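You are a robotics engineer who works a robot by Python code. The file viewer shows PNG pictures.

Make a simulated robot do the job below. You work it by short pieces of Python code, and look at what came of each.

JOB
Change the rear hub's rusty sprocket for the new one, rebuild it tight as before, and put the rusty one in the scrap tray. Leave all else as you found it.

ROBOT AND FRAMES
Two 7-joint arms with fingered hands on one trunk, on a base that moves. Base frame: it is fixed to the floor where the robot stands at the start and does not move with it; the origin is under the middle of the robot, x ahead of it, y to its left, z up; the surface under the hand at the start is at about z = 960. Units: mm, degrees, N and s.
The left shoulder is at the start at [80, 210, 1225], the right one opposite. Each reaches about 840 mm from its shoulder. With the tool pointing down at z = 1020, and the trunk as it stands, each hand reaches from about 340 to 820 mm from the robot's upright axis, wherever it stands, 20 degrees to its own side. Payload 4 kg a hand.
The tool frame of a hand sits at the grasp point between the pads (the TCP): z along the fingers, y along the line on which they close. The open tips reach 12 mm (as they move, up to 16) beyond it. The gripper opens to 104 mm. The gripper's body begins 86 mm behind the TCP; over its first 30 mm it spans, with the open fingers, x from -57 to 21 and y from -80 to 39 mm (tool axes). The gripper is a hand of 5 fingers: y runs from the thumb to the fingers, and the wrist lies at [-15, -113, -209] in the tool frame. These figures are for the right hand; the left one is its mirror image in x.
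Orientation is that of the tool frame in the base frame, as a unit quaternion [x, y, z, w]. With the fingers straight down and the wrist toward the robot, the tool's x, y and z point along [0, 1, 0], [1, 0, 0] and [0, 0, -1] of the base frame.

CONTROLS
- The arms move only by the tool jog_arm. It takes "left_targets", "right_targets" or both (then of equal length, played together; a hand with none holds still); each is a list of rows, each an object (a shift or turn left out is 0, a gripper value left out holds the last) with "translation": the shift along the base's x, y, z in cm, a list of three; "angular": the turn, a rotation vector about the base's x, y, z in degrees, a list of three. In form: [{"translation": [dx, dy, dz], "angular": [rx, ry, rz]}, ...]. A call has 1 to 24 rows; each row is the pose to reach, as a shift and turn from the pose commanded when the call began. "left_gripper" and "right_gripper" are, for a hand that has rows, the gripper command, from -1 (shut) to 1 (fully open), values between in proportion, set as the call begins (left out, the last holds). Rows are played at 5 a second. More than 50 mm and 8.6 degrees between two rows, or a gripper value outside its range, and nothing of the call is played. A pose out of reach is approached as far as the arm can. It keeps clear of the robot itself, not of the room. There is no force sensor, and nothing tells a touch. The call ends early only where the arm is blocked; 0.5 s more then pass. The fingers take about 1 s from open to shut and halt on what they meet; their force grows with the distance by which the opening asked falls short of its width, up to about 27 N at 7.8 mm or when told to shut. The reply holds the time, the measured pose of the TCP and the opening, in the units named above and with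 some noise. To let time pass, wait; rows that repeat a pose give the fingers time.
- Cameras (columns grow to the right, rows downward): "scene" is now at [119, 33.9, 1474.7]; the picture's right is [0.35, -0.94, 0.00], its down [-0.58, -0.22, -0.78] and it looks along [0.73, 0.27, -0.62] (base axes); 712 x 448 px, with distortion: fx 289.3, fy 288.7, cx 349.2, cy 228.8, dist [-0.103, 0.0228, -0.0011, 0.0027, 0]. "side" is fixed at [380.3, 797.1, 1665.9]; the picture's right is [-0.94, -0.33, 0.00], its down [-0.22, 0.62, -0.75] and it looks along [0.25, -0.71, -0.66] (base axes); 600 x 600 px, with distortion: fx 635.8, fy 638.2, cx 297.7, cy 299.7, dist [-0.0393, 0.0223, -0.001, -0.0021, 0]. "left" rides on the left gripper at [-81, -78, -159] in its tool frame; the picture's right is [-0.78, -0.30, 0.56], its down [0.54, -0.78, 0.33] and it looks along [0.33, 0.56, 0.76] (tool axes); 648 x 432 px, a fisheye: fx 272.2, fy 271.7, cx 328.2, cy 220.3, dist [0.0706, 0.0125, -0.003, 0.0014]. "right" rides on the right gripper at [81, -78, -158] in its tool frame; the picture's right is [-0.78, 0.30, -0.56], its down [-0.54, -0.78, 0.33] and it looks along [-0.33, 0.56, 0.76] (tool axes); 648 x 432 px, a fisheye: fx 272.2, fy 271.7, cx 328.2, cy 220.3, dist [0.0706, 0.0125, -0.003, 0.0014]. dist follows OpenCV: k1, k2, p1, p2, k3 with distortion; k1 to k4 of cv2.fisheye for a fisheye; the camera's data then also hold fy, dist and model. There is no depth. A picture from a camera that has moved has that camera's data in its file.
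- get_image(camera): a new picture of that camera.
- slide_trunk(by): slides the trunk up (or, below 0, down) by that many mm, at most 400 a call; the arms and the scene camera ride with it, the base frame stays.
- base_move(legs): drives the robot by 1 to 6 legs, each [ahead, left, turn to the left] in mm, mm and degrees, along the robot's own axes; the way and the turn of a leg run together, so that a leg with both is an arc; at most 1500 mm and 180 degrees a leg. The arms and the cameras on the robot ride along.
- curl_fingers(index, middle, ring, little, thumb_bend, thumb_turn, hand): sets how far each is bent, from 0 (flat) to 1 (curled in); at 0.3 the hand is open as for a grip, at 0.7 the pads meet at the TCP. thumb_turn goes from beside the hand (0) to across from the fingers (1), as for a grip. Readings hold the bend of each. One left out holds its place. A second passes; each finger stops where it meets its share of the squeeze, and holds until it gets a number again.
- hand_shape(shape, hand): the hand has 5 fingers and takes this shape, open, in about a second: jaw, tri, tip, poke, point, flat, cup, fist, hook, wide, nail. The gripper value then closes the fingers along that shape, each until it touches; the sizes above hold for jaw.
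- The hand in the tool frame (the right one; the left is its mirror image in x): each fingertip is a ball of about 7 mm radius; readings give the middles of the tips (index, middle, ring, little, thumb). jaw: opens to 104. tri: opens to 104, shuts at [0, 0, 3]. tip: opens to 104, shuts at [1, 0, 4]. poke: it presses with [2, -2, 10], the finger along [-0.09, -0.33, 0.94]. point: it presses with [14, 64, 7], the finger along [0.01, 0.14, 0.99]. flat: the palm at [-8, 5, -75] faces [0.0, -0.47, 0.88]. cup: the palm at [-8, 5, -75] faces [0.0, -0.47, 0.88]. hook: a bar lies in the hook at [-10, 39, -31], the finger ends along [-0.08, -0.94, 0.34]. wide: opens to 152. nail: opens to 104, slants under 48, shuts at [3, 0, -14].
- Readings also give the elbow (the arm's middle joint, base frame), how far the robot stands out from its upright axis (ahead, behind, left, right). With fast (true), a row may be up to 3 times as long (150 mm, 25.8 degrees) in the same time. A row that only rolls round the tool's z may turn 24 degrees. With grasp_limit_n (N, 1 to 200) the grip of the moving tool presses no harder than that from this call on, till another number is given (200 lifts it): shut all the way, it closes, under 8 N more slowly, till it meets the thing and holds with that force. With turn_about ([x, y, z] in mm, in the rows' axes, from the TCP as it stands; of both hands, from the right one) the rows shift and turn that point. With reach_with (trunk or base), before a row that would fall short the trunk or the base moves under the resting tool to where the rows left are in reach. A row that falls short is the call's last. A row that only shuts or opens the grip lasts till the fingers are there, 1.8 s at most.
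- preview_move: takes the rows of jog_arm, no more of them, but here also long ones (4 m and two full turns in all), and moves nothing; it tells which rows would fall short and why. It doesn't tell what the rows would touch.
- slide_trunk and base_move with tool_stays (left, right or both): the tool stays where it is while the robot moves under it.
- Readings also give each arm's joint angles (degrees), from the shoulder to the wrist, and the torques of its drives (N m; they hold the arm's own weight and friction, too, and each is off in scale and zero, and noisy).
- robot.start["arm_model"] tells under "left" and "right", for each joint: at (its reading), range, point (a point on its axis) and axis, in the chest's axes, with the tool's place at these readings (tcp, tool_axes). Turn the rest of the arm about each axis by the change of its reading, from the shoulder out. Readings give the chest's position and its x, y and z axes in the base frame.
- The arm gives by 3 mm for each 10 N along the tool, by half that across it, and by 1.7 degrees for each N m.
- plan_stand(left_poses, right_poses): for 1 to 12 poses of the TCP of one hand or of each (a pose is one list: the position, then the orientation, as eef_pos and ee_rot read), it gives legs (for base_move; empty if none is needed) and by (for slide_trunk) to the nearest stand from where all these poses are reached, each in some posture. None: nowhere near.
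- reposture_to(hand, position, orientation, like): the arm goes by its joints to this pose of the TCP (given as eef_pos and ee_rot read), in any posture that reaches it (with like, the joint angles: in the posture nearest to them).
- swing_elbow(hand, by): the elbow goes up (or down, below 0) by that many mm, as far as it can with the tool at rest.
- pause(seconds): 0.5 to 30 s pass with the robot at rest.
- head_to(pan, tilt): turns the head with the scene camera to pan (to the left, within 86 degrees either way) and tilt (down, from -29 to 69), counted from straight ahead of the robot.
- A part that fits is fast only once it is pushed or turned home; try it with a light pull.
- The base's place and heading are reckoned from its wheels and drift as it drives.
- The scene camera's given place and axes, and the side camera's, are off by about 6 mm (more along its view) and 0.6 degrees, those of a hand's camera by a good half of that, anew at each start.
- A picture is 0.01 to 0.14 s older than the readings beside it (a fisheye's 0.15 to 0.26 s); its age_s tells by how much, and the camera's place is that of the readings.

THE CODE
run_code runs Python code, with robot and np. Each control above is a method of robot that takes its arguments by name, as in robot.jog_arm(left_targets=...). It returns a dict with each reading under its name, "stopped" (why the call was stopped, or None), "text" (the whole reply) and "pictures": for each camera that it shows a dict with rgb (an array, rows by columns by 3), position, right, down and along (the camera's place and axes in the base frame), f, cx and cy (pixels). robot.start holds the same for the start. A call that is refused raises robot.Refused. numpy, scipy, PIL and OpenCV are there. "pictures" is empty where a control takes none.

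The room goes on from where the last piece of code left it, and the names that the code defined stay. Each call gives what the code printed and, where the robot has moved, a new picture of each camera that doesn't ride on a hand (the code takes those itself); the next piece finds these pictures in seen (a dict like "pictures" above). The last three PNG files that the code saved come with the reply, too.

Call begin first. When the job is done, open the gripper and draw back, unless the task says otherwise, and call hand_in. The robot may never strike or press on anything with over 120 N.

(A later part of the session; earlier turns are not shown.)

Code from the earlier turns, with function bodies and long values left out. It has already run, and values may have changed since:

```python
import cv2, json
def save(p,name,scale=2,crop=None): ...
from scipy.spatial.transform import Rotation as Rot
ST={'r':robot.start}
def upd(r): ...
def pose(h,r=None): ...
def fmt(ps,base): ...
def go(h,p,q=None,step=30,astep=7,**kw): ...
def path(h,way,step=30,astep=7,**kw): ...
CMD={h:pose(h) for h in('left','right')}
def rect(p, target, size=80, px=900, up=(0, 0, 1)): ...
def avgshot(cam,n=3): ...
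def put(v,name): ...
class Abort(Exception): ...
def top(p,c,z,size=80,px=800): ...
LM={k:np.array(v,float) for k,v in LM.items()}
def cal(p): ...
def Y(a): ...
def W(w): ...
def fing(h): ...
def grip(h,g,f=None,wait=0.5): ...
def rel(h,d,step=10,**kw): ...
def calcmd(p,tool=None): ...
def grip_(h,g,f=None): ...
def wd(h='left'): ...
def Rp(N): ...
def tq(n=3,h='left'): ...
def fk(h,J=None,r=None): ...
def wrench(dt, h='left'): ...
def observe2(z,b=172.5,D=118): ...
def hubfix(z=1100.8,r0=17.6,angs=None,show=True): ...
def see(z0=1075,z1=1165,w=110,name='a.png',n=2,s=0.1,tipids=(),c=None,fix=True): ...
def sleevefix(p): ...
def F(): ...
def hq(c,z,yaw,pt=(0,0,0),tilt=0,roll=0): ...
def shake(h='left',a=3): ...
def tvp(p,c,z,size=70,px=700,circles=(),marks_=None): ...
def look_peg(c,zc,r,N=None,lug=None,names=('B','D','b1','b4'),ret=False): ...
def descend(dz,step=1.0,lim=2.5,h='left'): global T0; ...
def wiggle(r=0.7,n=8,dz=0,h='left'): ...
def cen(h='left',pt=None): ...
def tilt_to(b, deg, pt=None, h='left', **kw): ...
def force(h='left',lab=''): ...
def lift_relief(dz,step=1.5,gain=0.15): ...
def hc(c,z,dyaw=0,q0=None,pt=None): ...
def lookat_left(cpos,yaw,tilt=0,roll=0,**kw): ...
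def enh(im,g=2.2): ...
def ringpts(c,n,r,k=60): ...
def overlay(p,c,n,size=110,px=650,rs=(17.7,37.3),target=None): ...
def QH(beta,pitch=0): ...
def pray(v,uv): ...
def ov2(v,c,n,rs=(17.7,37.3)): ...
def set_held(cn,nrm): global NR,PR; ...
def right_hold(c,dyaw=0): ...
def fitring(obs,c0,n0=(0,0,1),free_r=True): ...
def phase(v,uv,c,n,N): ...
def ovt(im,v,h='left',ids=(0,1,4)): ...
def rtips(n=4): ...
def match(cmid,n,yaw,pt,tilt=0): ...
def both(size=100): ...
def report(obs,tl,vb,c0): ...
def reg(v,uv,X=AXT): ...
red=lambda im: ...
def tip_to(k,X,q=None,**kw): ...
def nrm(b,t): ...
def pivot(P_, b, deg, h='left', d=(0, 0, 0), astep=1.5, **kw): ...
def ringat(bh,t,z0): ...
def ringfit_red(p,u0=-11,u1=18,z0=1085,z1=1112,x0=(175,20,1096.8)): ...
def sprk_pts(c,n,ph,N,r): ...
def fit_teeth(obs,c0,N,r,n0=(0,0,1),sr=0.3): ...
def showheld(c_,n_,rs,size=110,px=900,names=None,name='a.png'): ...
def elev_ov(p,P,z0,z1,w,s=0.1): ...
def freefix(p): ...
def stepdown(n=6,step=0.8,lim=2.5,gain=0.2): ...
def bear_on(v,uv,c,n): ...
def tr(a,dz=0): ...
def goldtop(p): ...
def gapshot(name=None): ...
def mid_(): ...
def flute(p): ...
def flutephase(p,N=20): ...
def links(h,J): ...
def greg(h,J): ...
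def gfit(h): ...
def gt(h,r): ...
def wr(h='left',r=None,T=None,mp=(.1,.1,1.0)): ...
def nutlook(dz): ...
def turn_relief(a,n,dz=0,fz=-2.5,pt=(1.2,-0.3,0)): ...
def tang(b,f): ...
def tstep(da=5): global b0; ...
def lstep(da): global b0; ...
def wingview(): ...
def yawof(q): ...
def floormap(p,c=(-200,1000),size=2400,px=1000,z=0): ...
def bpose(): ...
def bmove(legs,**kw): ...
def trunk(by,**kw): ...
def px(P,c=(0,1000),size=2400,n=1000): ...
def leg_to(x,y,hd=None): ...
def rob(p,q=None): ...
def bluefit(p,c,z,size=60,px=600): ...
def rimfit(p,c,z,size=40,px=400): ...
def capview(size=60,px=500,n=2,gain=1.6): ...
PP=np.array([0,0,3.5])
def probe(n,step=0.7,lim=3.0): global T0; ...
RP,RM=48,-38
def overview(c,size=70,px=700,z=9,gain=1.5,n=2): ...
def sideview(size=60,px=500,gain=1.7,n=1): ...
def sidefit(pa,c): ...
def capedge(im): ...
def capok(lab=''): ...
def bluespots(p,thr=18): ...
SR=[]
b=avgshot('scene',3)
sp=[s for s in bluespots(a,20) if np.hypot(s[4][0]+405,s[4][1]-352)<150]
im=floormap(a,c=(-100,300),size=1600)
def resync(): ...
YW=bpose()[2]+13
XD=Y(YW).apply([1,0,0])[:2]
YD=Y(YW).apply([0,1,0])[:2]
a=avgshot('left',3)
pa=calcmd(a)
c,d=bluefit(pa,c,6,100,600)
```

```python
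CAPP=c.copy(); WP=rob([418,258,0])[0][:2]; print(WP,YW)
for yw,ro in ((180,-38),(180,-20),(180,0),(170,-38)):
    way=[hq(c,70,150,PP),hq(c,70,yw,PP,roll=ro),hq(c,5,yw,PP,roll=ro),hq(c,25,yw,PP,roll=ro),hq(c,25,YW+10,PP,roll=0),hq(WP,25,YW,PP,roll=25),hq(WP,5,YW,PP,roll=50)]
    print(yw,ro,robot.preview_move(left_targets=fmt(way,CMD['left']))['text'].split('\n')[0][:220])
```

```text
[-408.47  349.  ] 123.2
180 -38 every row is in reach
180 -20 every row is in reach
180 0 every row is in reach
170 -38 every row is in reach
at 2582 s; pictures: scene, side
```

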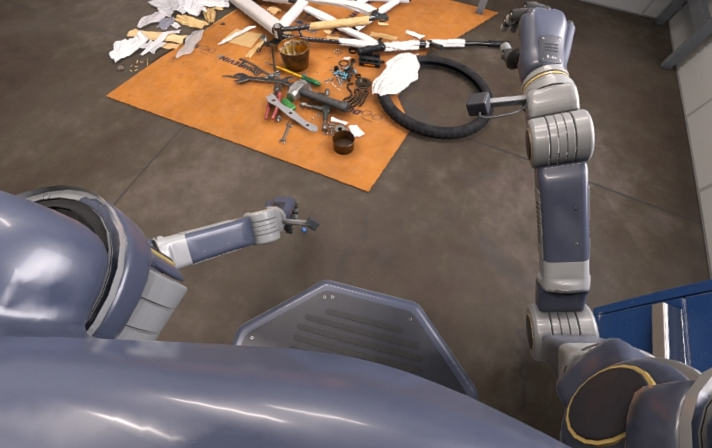

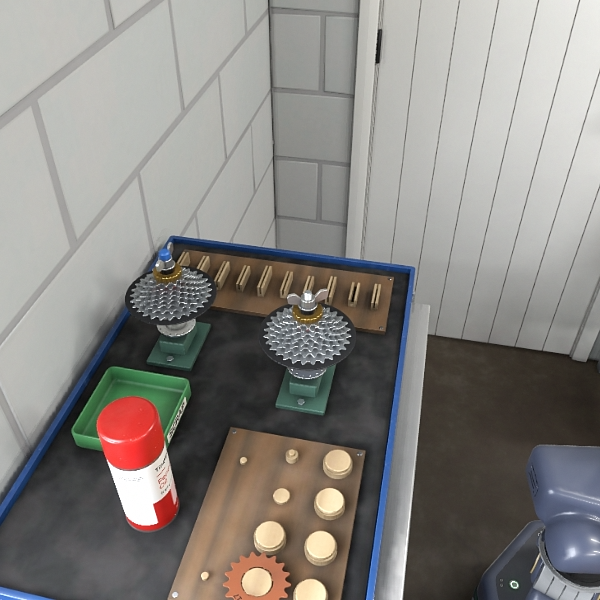

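```python
upd(robot.hand_shape(shape='tip',hand='left')); grip('left',W(28)); PT=PP.copy()
YW0=YW
def setyaw(y):
    global YW,XD,YD
    YW=y; XD=Y(y).apply([1,0,0])[:2]; YD=Y(y).apply([0,1,0])[:2]
setyaw(180)
path('left',[hq(c,70,150,PP),hq(c,60,180,PP,roll=-38),hq(c,28,180,PP,roll=-38)],step=10,astep=6); upd(robot.pause(seconds=0.5))
im,pa=overview(c); print(sidefit(pa,c)); put(im,'a.png')
```

```text
w 27.2 tips [[-0.4, 22.3, 4.6], [8.6, -4.1, -46.8], [25.6, -7.0, -55.3], [36.0, -8.3, -61.4], [0.0, -21.8, 3.3]] bend [0.58, 0.93, 0.95, 0.96, 0.59, 1.0] tq [0.02, 10.27, 4.75, 7.0, -0.66, 0.3, 0.0]
left t 2589.6 pos [-409.1  376.5   33.2] err [-1.18 -2.    2.44] aerr [0.23 0.08 0.03] w 27.2 J [88.2, 20.8, -131.5, 63.7, -49.0, -48.2, 163.5] stopped None
shot 745 left [-331.8  342.7  206.8]
[-5.4  6.1 -8.8  5.3]
at 2590 s; pictures: scene, side, a.png
```

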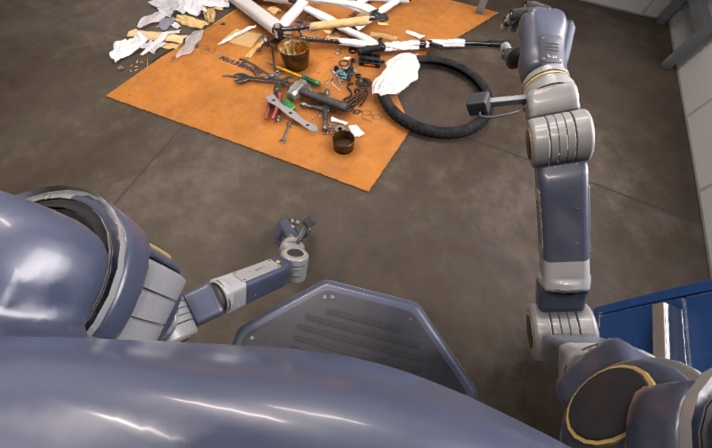

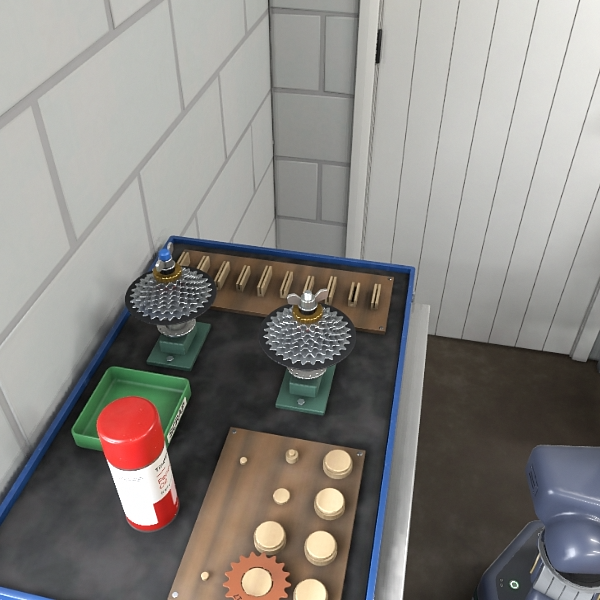

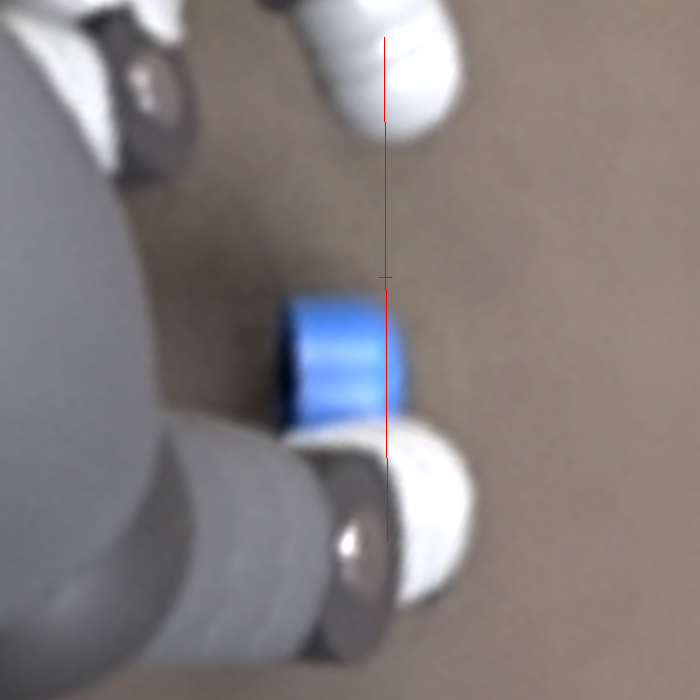

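```python
c=cen()[:2]+2.3*XD-1.8*YD
path('left',[hq(c,24,YW,PP,roll=RM),hq(c,11,YW,PP,roll=RM)],step=3,quiet=True); upd(robot.pause(seconds=0.5))
im0,pa=overview(c,50,600,z=7); 
hit=probe(10,0.6,lim=2.2); print(hit)
if hit: rel('left',[0,0,0.6],quiet=True)
im,pa=overview(c,50,600,z=7); put(np.concatenate([im0,im],1),'a.png')
```

```text
shot 746 left [-328.6  341.5  189.3]
  pp z 10.4 true 10.2 [-0.24 -0.16  0.15]
  pp z 9.8 true 10.8 [ 0.12 -0.42  0.1 ]
  pp z 9.2 true 9.1 [-0.18  0.18 -0.97]
  pp z 8.6 true 9.1 [-0.93 -0.08 -0.52]
  pp z 8.0 true 9.1 [-1.01 -0.26 -0.67]
  pp z 7.4 true 10.1 [ 0.2   0.17 -2.65]
True
shot 747 left [-329.4  340.1  187.1]
at 2599 s; pictures: scene, side, a.png
```

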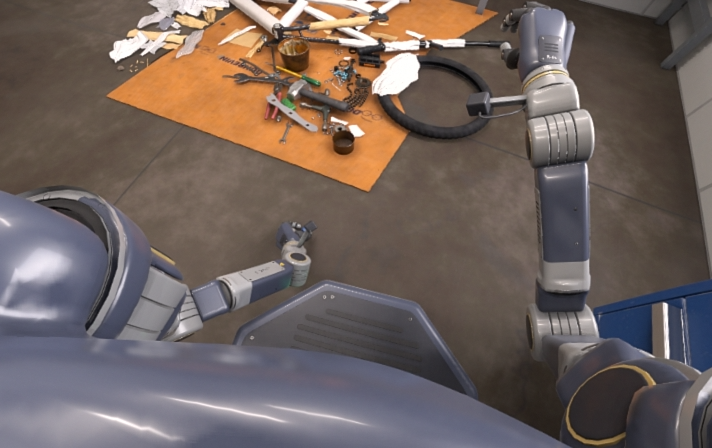

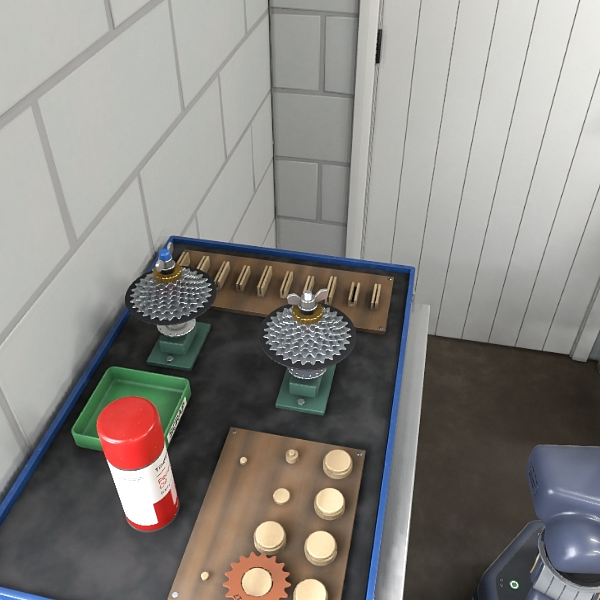

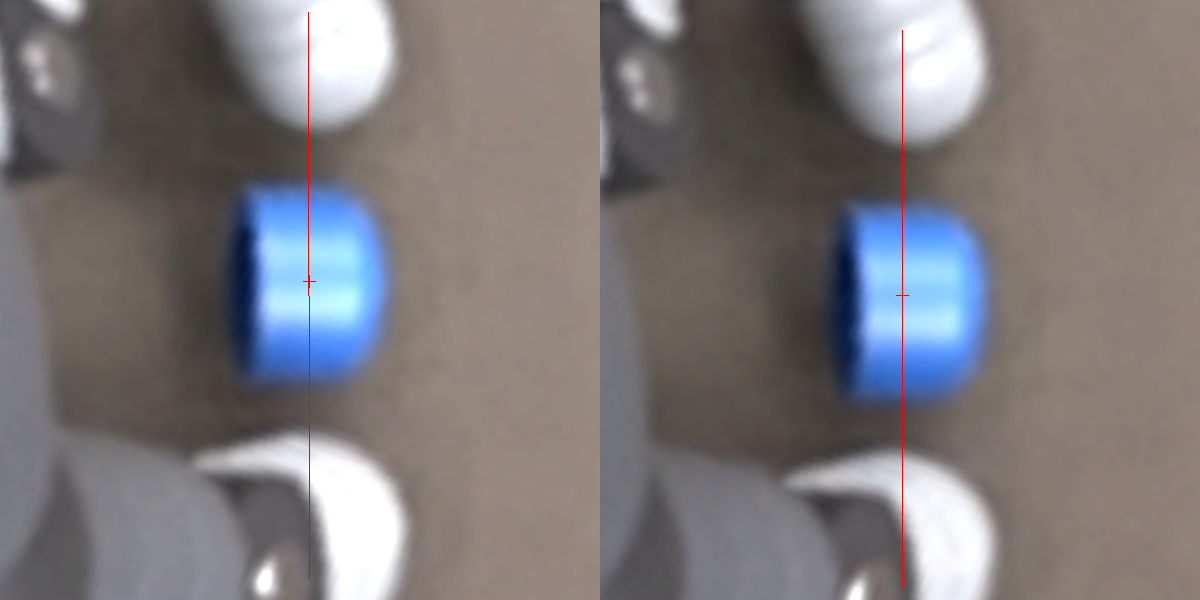

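```python
rel('left',np.r_[1.1*XD,0],quiet=True); grip('left',-1,2); upd(robot.pause(seconds=0.7)); im1,pa=overview(c,50,500,z=8,n=1)
rel('left',[0,0,4],step=1,quiet=True); im2,pa=overview(c,50,500,z=12,n=1); fing('left')
rel('left',[0,0,10],step=3,quiet=True); im3,pa=overview(c,50,500,z=22,n=1); fing('left')
put(np.concatenate([im1,im2,im3],1),'a.png')
```

```text
w 12.4 tips [[-0.3, 11.3, 4.4], [9.2, -3.7, -50.1], [24.8, -6.7, -57.5], [36.8, -7.2, -63.9], [-0.6, -15.0, 2.6]] bend [0.67, 0.95, 0.97, 0.98, 0.64, 1.0] tq [0.34, 5.53, 2.19, 6.08, -0.66, -0.6, -0.13]
shot 748 left [-327.9  339.3  186.4]
shot 749 left [-328.3  339.8  190.5]
w 12.5 tips [[-0.3, 11.3, 4.4], [9.1, -3.0, -51.4], [24.1, -4.9, -59.3], [36.7, -6.5, -65.1], [0.1, -16.1, 3.6]] bend [0.66, 0.95, 0.98, 0.99, 0.64, 1.0] tq [0.16, 5.89, 2.04, 7.34, -0.72, -0.55, -0.13]
shot 750 left [-328.4  340.2  201. ]
w 12.5 tips [[-0.3, 11.3, 4.4], [9.1, -3.0, -51.4], [24.1, -4.9, -59.3], [36.7, -6.5, -65.1], [0.1, -16.1, 3.6]] bend [0.66, 0.95, 0.98, 0.99, 0.64, 1.0] tq [0.13, 5.41, 2.38, 7.07, -0.78, -0.45, -0.09]
at 2605 s; pictures: scene, side, a.png
```

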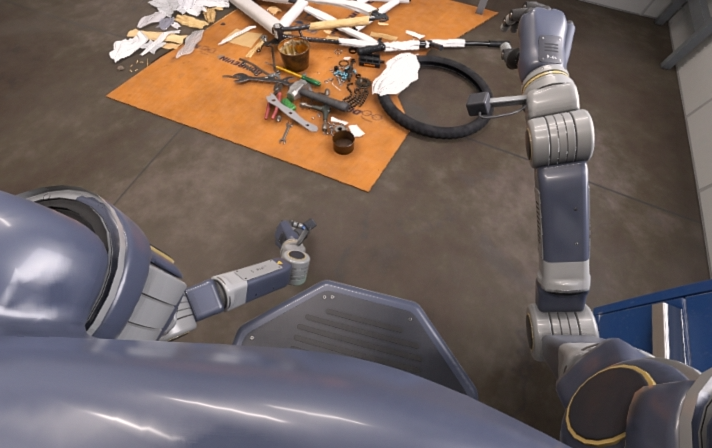

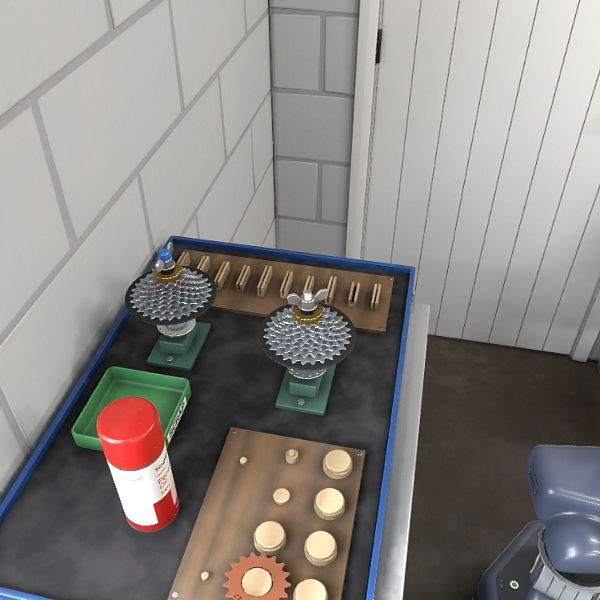

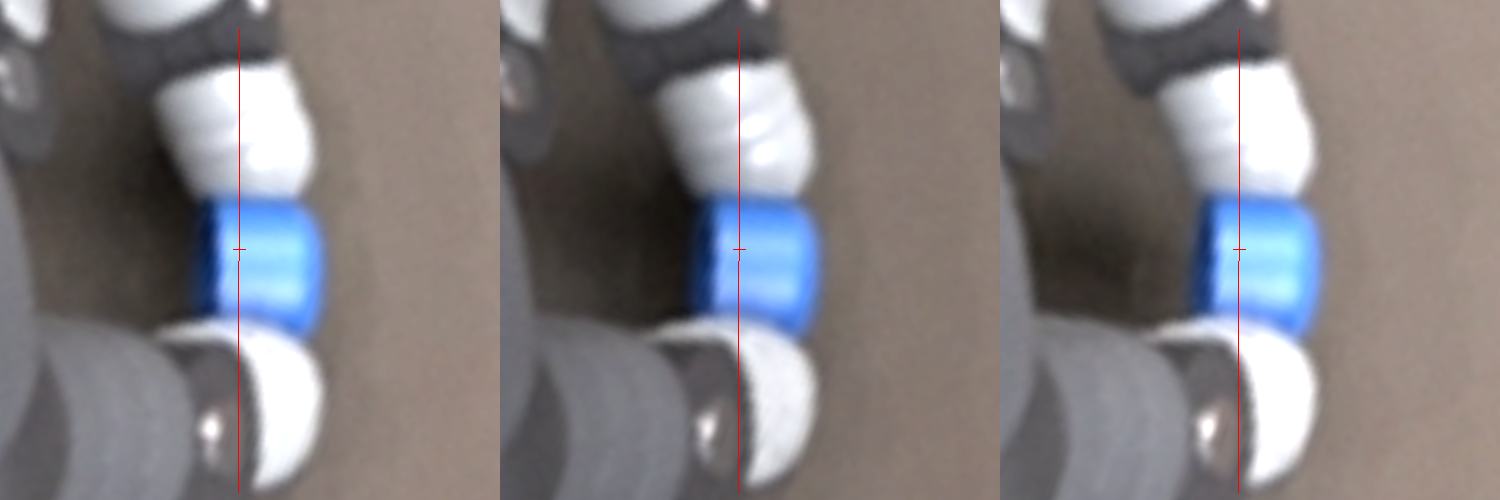

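```python
c=cen()[:2]; setyaw(YW0)
way=[hq(c,24,YW+10,PP,roll=0),hq(WP,24,YW,PP,roll=25),hq(WP,24,YW,PP,roll=49),hq(WP,12,YW,PP,roll=49)]
path('left',way,step=4,astep=6.5,quiet=True); im0=sideview(); fing('left')
hit=probe(10,0.6,lim=1.3); print(hit); im1=sideview(n=2)
put(np.concatenate([im0,im1],1),'a.png')
```

```text
shot 751 left [-219.3  379.1   57.8]
w 12.5 tips [[-0.3, 11.3, 4.4], [9.1, -3.0, -51.4], [24.1, -4.9, -59.3], [36.7, -6.5, -65.1], [0.1, -16.1, 3.6]] bend [0.66, 0.95, 0.98, 0.99, 0.64, 1.0] tq [0.28, 12.71, 1.64, 2.49, -0.81, -0.81, 0.1]
  pp z 11.4 true 12.8 [-0.08 -0.16 -0.11]
  pp z 10.8 true 10.5 [ 0.07  0.2  -0.42]
  pp z 10.2 true 10.6 [ 0.19 -0.13 -0.16]
  pp z 9.6 true 11.2 [ 0.03  0.17 -0.34]
  pp z 9.0 true 10.3 [ 0.09  0.41 -0.41]
  pp z 8.4 true 8.9 [ 0.07 -0.15 -0.05]
  pp z 7.8 true 9.1 [ 0.02 -0.01 -0.16]
  pp z 7.2 true 8.4 [ 0.1   0.35 -0.32]
  pp z 6.6 true 8.3 [-0.17  0.16 -1.44]
True
shot 752 left [-219.5  379.3   53. ]
at 2619 s; pictures: scene, side, a.png
```

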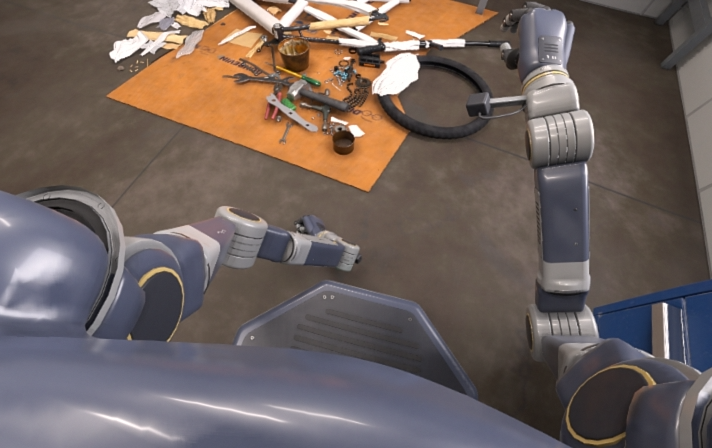

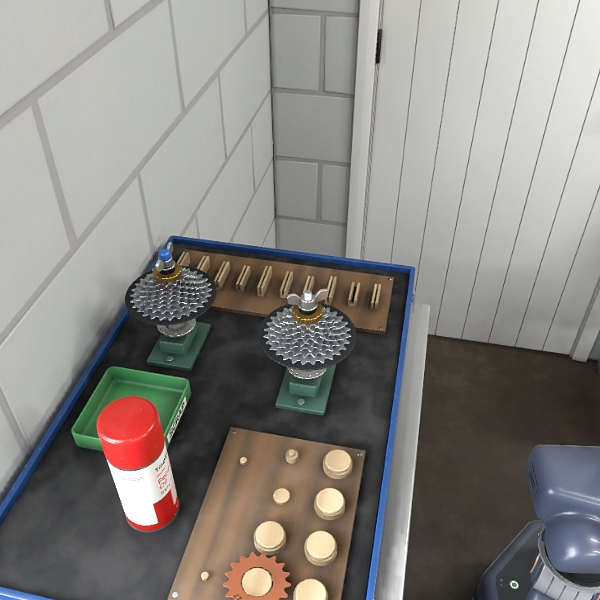

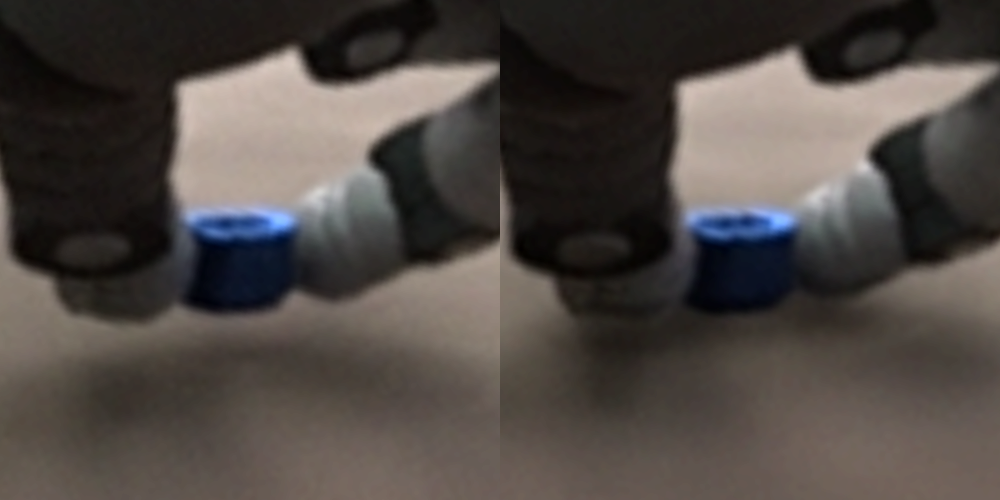

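```python
rel('left',[0,0,0.3],quiet=True); grip('left',W(21)); upd(robot.pause(seconds=0.5)); im0=sideview(n=2)
rel('left',[0,0,1.5],quiet=True); grip_('left',W(28)); c=cen()[:2]
path('left',[hq(c,45,YW,PP,roll=49)]+[hq(c,55,YW,PP,roll=r_) for r_ in np.linspace(49,0,9)[1:]],step=6,astep=6.5,quiet=True)
upd(robot.hand_shape(shape='tri',hand='left')); grip('left',W(26),3)
PT=np.array([0,1.2,3.6]); go('left',*hq(c,26,YW,PT),step=6,quiet=True); upd(robot.pause(seconds=0.5))
a=avgshot('left',3); c2,d=rimfit(calcmd(a),c,8.8); print(c2,d,cen())
path('left',[hq(c2,24,YW,PT),hq(c2,11,YW,PT)],step=3,quiet=True); upd(robot.pause(seconds=0.5))
a=avgshot('left',3); pa=calcmd(a); c2,d=rimfit(pa,c,8.8); print(c2,d,cen())
put(np.concatenate([im0,np.clip(tvp(pa,cen()[:2],8.8,50,500,circles=(7.75,))*1.5,0,255).astype(np.uint8),np.clip(rect(pa,np.r_[c,6],70,500)['rgb']*1.5,0,255).astype(np.uint8)],1),'a.png')
```

```text
w 20.2 tips [[0.7, 16.8, 3.9], [8.6, -3.6, -50.3], [24.1, -4.9, -59.3], [36.7, -6.5, -65.1], [0.5, -18.0, 2.2]] bend [0.63, 0.95, 0.98, 0.99, 0.62, 1.0] tq [0.21, 13.76, 1.52, 3.32, -0.68, -0.98, 0.02]
shot 753 left [-219.4  378.1   53.3]
w 27.8 tips [[-9.1, 20.2, 3.8], [8.8, 20.5, 3.9], [25.4, -7.0, -55.5], [37.1, -7.9, -61.9], [0.3, -21.1, 2.9]] bend [0.59, 0.6, 0.95, 0.96, 0.59, 1.0] tq [0.13, 12.06, 4.63, 5.67, -0.66, -0.05, 0.04]
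shot 754 left [-297.7  325.6  188.9]
[-406.72  347.18] 16.961381875687785 [-408.47  349.     26.  ]
shot 755 left [-295.4  325.1  175.4]
[-405.98  346.15] 16.675596438213525 [-406.72  347.18   11.  ]
at 2636 s; pictures: scene, side, a.png
```

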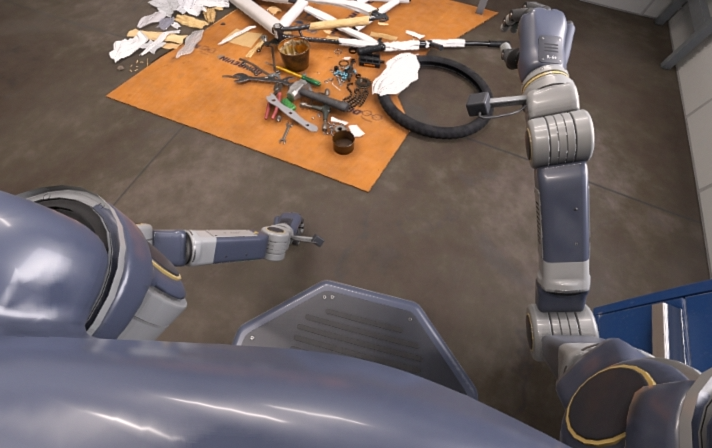

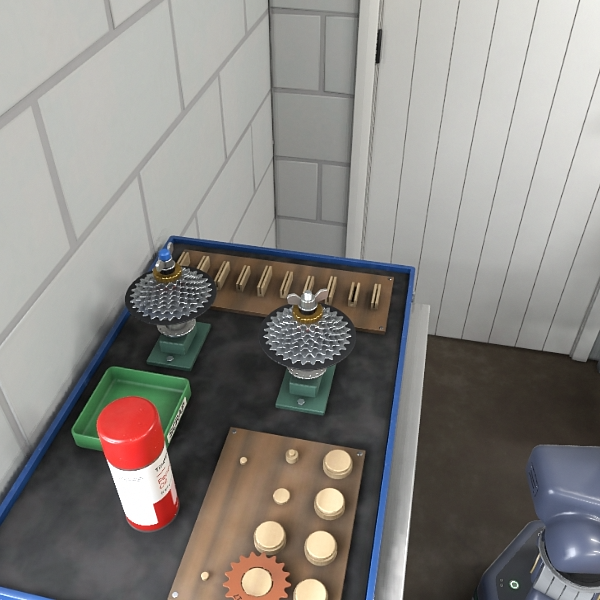

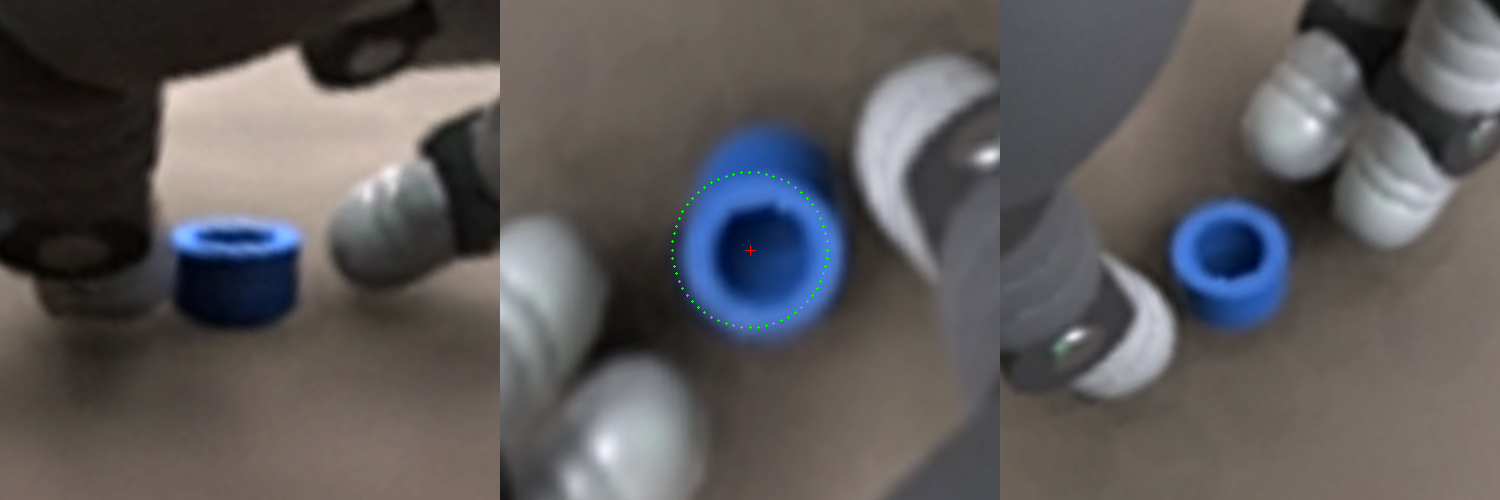

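```python
rel('left',[-0.4,-1.2,0],quiet=True); grip('left',W(14),3)
hit=probe(14,0.6,lim=4.5); print(hit)
grip('left',-1,2); upd(robot.pause(seconds=1.5)); ims=[capview(45,400,1,1.3)]; print(capedge(ims[-1]))
for k in range(5):
    rel('left',[0,0,0.6],quiet=True); upd(robot.pause(seconds=0.7))
force(); ims.append(capview(45,400,1,1.3)); print(capedge(ims[-1])); fing('left')
rel('left',[0,0,12],step=2,quiet=True); ims.append(capview(45,400,1,1.3)); print(capedge(ims[-1])); fing('left')
put(np.concatenate(ims,1),'a.png')
```

```text
w 16.0 tips [[-8.8, 14.7, 4.1], [9.4, 13.3, 2.4], [24.3, -7.1, -54.8], [36.0, -7.9, -62.3], [0.1, -14.9, 2.3]] bend [0.64, 0.65, 0.95, 0.96, 0.64, 1.0] tq [0.06, 11.43, 3.73, 5.43, -0.57, -0.13, 0.0]
  pp z 10.4 true 13.2 [-0.72  0.19  0.76]
  pp z 9.8 true 12.4 [-0.35  0.04  0.27]
  pp z 9.2 true 10.5 [-0.65  0.12  0.35]
  pp z 8.6 true 10.8 [-0.6   0.35  0.86]
  pp z 8.0 true 10.0 [-0.91  0.08  0.67]
  pp z 7.4 true 8.4 [-1.23  0.39  1.58]
  pp z 6.8 true 8.8 [-1.26 -0.76 -2.42]
  pp z 6.2 true 8.6 [-1.94 -0.57 -5.48]
True
w 10.2 tips [[-9.4, 11.7, 4.0], [9.0, 11.9, 4.1], [25.0, -6.5, -57.7], [35.8, -7.3, -64.1], [-0.3, -12.9, 3.3]] bend [0.65, 0.66, 0.97, 0.98, 0.65, 1.0] tq [0.18, 8.57, 2.09, 4.94, -0.2, 0.16, 0.0]
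shot 756 left [-295.7  323.4  171.5]
[ 30.71  14.51  24.74 184.48]
 c [-407.12  345.98    9.2 ] F [ 0.28  0.04 -1.06] w 9.3
shot 757 left [-295.7  322.9  173.3]
[ 30.82  14.51  24.68 198.02]
w 9.3 tips [[-9.4, 11.7, 4.0], [8.0, 11.8, 3.8], [25.0, -6.5, -57.7], [35.8, -7.3, -64.1], [-1.2, -13.6, 2.5]] bend [0.66, 0.66, 0.97, 0.98, 0.66, 1.0] tq [0.11, 11.03, 4.04, 5.23, -0.55, -0.12, 0.0]
shot 758 left [-296.   322.4  184.5]
[ 30.94  14.76  24.8  183.81]
w 8.8 tips [[-9.4, 11.7, 4.0], [8.0, 11.8, 3.8], [25.0, -6.5, -57.7], [35.8, -7.3, -64.1], [-1.2, -13.6, 2.5]] bend [0.66, 0.66, 0.97, 0.98, 0.67, 1.0] tq [-0.17, 11.43, 4.05, 5.11, -0.61, -0.02, 0.0]
at 2658 s; pictures: scene, side, a.png
```

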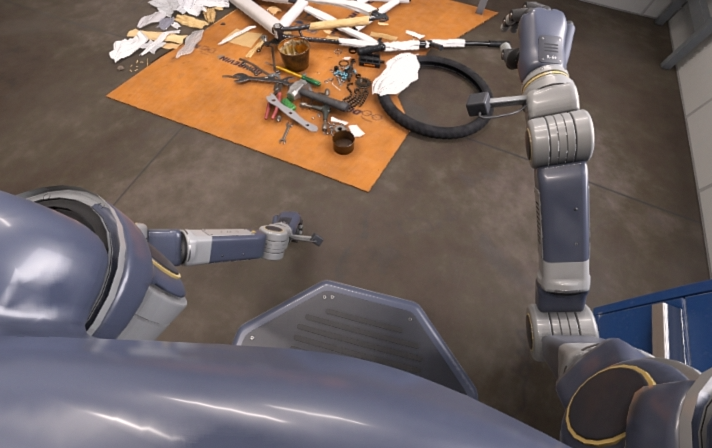

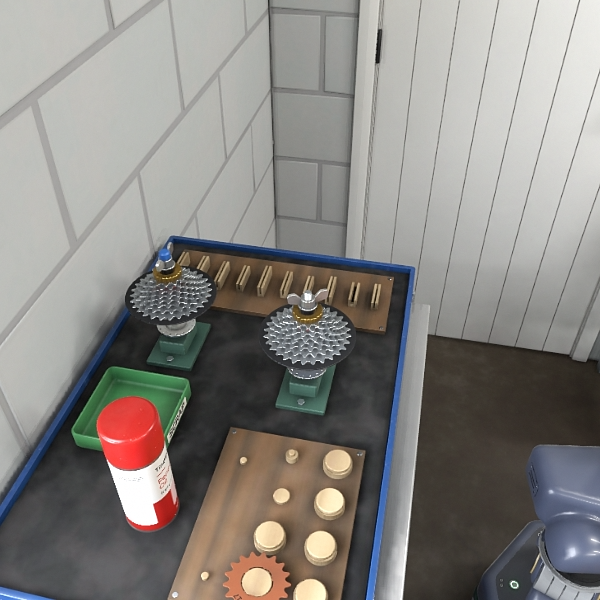

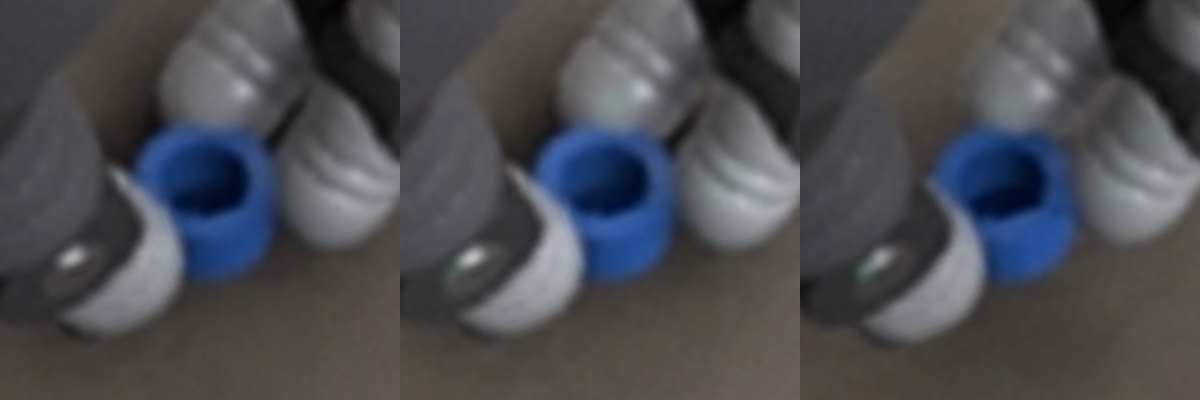

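```python
rel('left',[0,0,50],step=10,quiet=True)
def capok(lab='',ref=30.9):
    im=capview(45,400,2,1.2); e=capedge(im); print(lab,ST['r']['t'],e,wd())
    if abs(e[0]-ref)>1.2 or wd()<4: put(im,'a.png'); raise Abort('cap moved')
    return im
ims=[capok()]
bmove([[0,0,50],[0,0,-50]]); ims.append(capok())
trunk(120); trunk(-120); ims.append(capok())
bmove([[0,0,50],[0,0,-50]]); ims.append(capok())
put(np.concatenate(ims,1),'a.png')
```

```text
shot 759 left [-295.9  322.8  234.3]
 2659.7 [ 30.94  14.74  24.37 173.52] 8.8
base [-23.6  44.  111.1] stopped None  out [663.0, 270.0, 513.0, 372.0] err [2.71 1.9  1.8 ] [3.7  1.78 1.37]
shot 760 left [-299.5  319.2  235. ]
 2664.7 [ 30.6   14.62  24.81 168.09] 9.7
trunk [-132.0, 708.0] None  err [3.31 2.1  1.2 ] [ 3.9   0.58 -1.13]
trunk [-12.0, 828.0] None  err [2.51 0.9  1.9 ] [3.5  1.08 1.47]
shot 761 left [-299.1  317.9  235.3]
 2668.7 [ 30.49  14.4   24.57 177.81] 9.6
base [-23.6  44.  111.6] stopped None  out [662.0, 270.0, 513.0, 372.0] err [2.55 1.01 1.8 ] [3.   0.38 0.87]
shot 762 left [-301.9  315.6  234.9]
 2673.7 [ 30.15  14.29  24.52 173.95] 10.3
at 2674 s; pictures: scene, side, a.png
```

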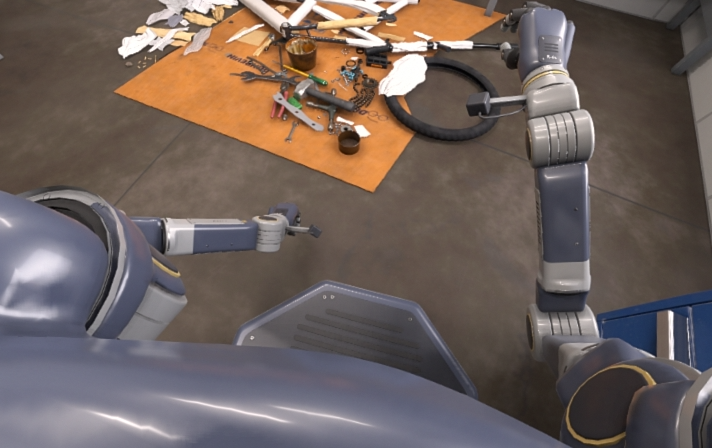

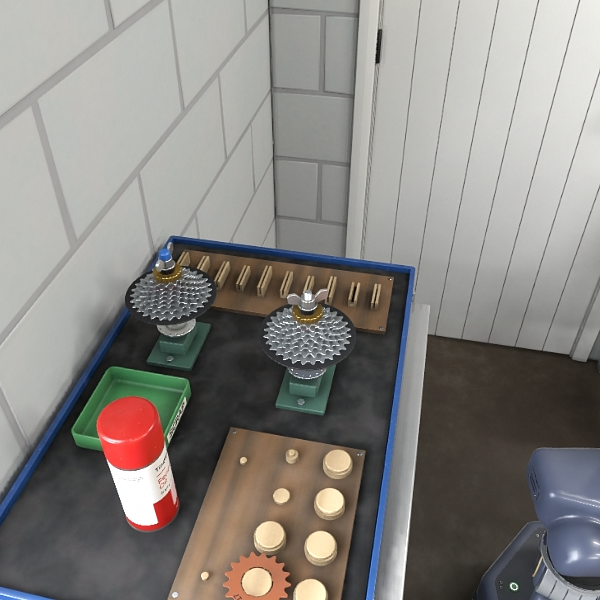

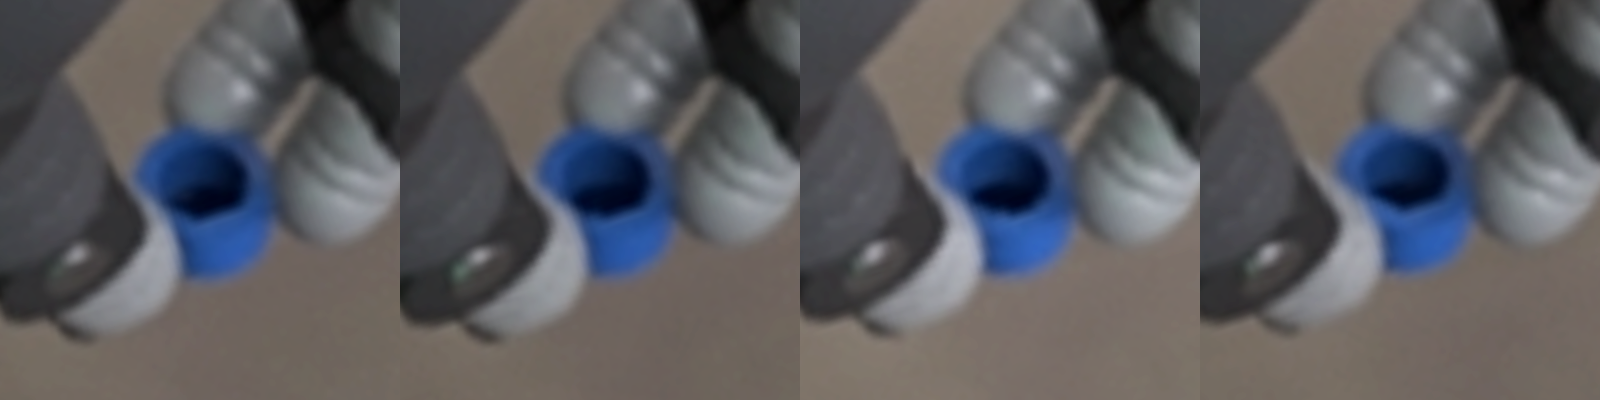

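```python
def capok(lab=''):
    im=capview(45,400,2,1.2); e=capedge(im); print(lab,ST['r']['t'],e,wd())
    if e[0]>31.8 or e[0]<28 or wd()<4 or e[3]<100: put(im,'a.png'); raise Abort('cap moved')
    return im
path('left',[rob([450,270,300],Y(0)),rob([450,270,590],Y(0))],step=18); ims=[capok()]
trunk(350); trunk(350); ims.append(capok()); print(ST['r']['right_elbow'],CMD['left'][0],CMD['right'][0])
put(np.concatenate(ims,1),'a.png')
```

```text
left t 2681.2 pos [-437.8  363.4  590.4] err [2.5  0.39 0.4 ] aerr [ 0.02 -0.11 -0.28] w 10.4 J [72.0, 101.3, -58.8, 109.9, 87.5, -86.8, 41.0] stopped None
shot 763 left [-333.3  321.1  750. ]
 2681.2 [ 30.6   14.62  24.54 160.1 ] 10.4
trunk [-362.0, 478.0] None  err [ 2.2   2.49 -1.2 ] [ 3.3   1.38 -0.53]
trunk [-712.0, 128.0] None  err [ 2.3   2.99 -0.7 ] [1.7  1.28 0.17]
shot 764 left [-334.6  322.5 1449. ]
 2690.8 [ 29.59  14.51  24.38 154.89] 9.8
[184.4, 358.6, 1079.8] [-440.3   363.01 1290.  ] [-141.2   685.12 1276.33]
at 2691 s; pictures: scene, side, a.png
```

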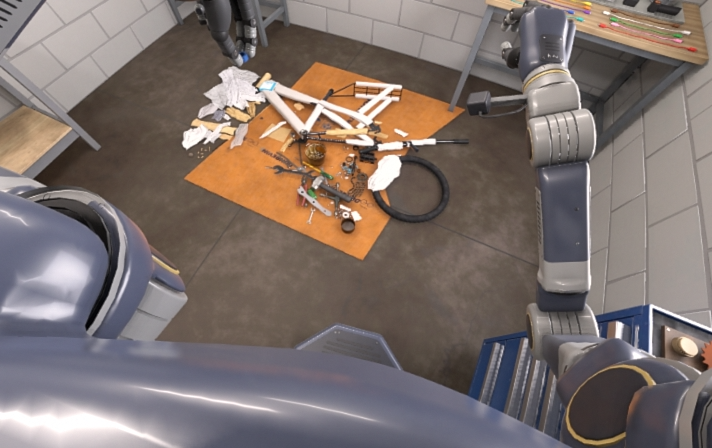

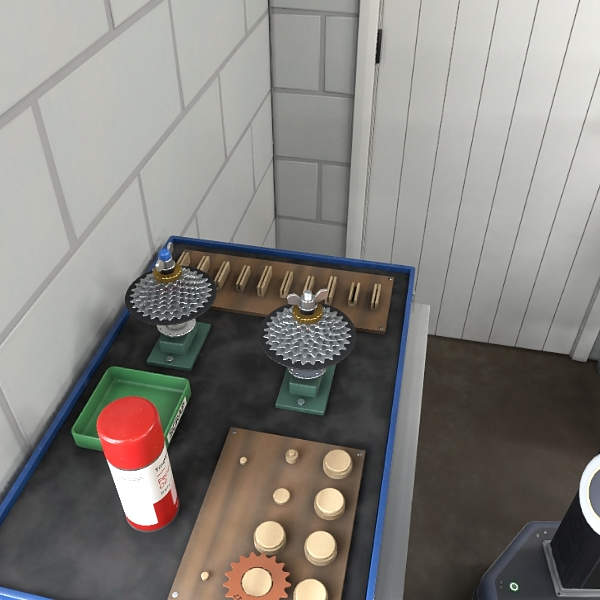

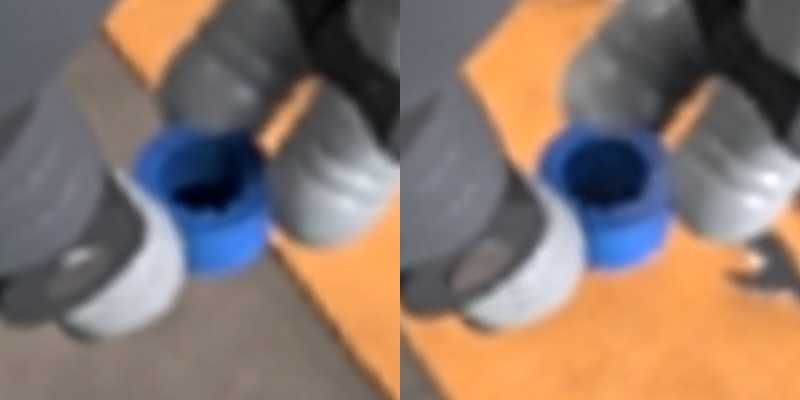

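```python
upd(robot.head_to(pan=20.7,tilt=38.3))
bmove([[0,0,-110]]); ims=[capok()]
a=avgshot('left',2); save(a,'b.png',2); put(ims[0],'a.png'); AL=a
```

```text
base [-23.3  43.7  -0.3] stopped None  out [663.0, 270.0, 562.0, 372.0] err [-0.06 -4.75  1.8 ] [-2.65 -6.75  1.37]
shot 765 left [ 349.7  230.1 1450.8]
 2697.0 [29.59 15.98 23.52 92.24] 8.6
Traceback (most recent call last):
  File "code370", line 2, in <module>
    bmove([[0,0,-110]]); ims=[capok()]
                              ~~~~~^^
  File "code369", line 3, in capok
    if e[0]>31.8 or e[0]<28 or wd()<4 or e[3]<100: put(im,'a.png'); raise Abort('cap moved')
                                                                    ^^^^^^^^^^^^^^^^^^^^^^^^
Abort: cap moved
at 2697 s; pictures: scene, side, a.png
```

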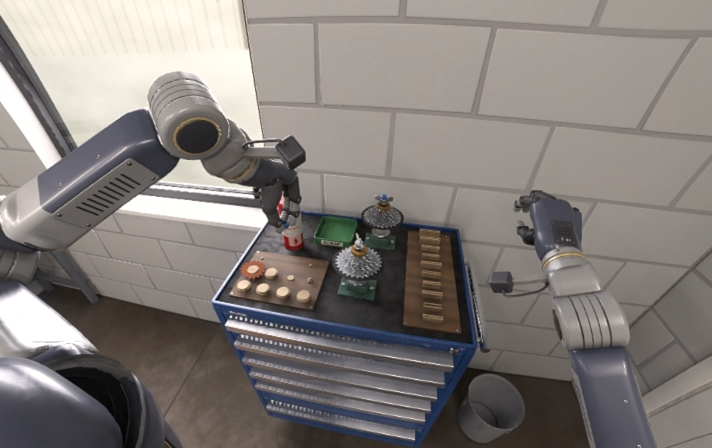

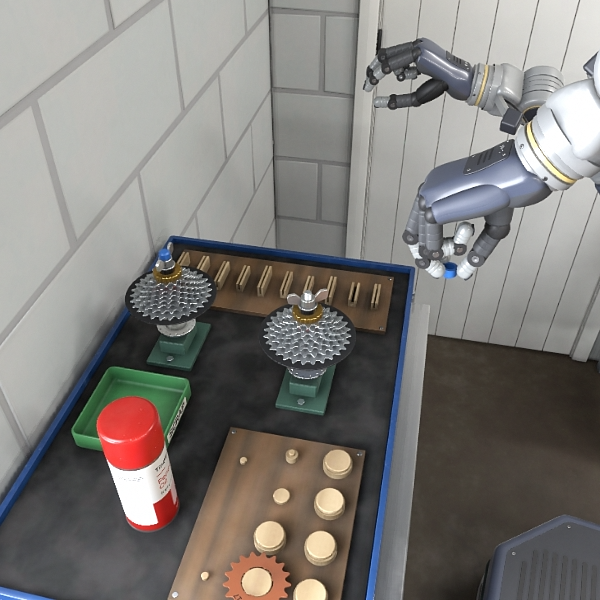

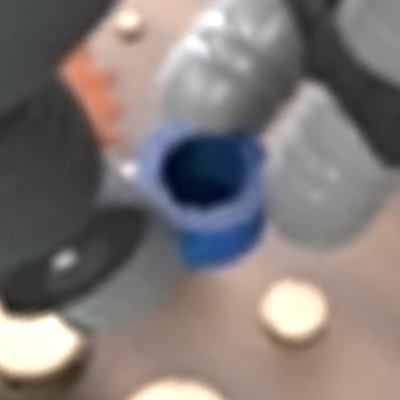

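```python
a=avgshot('left',3); AL=a; pa=cal(a)
im=top(pa,np.array([600,330.]),984,600,1000).copy()
for k,P in LM.items():
    if abs(P[2]-984)<16: cv2.drawMarker(im,px(P,c=(600,330),size=600),(255,0,0),0,12,1); cv2.putText(im,k,px(P,c=(600,330),size=600),0,0.5,(255,255,0),1)
put(im,'a.png')
```

```text
shot 766 left [ 349.7  230.1 1450.8]
at 2697 s; pictures: a.png
```

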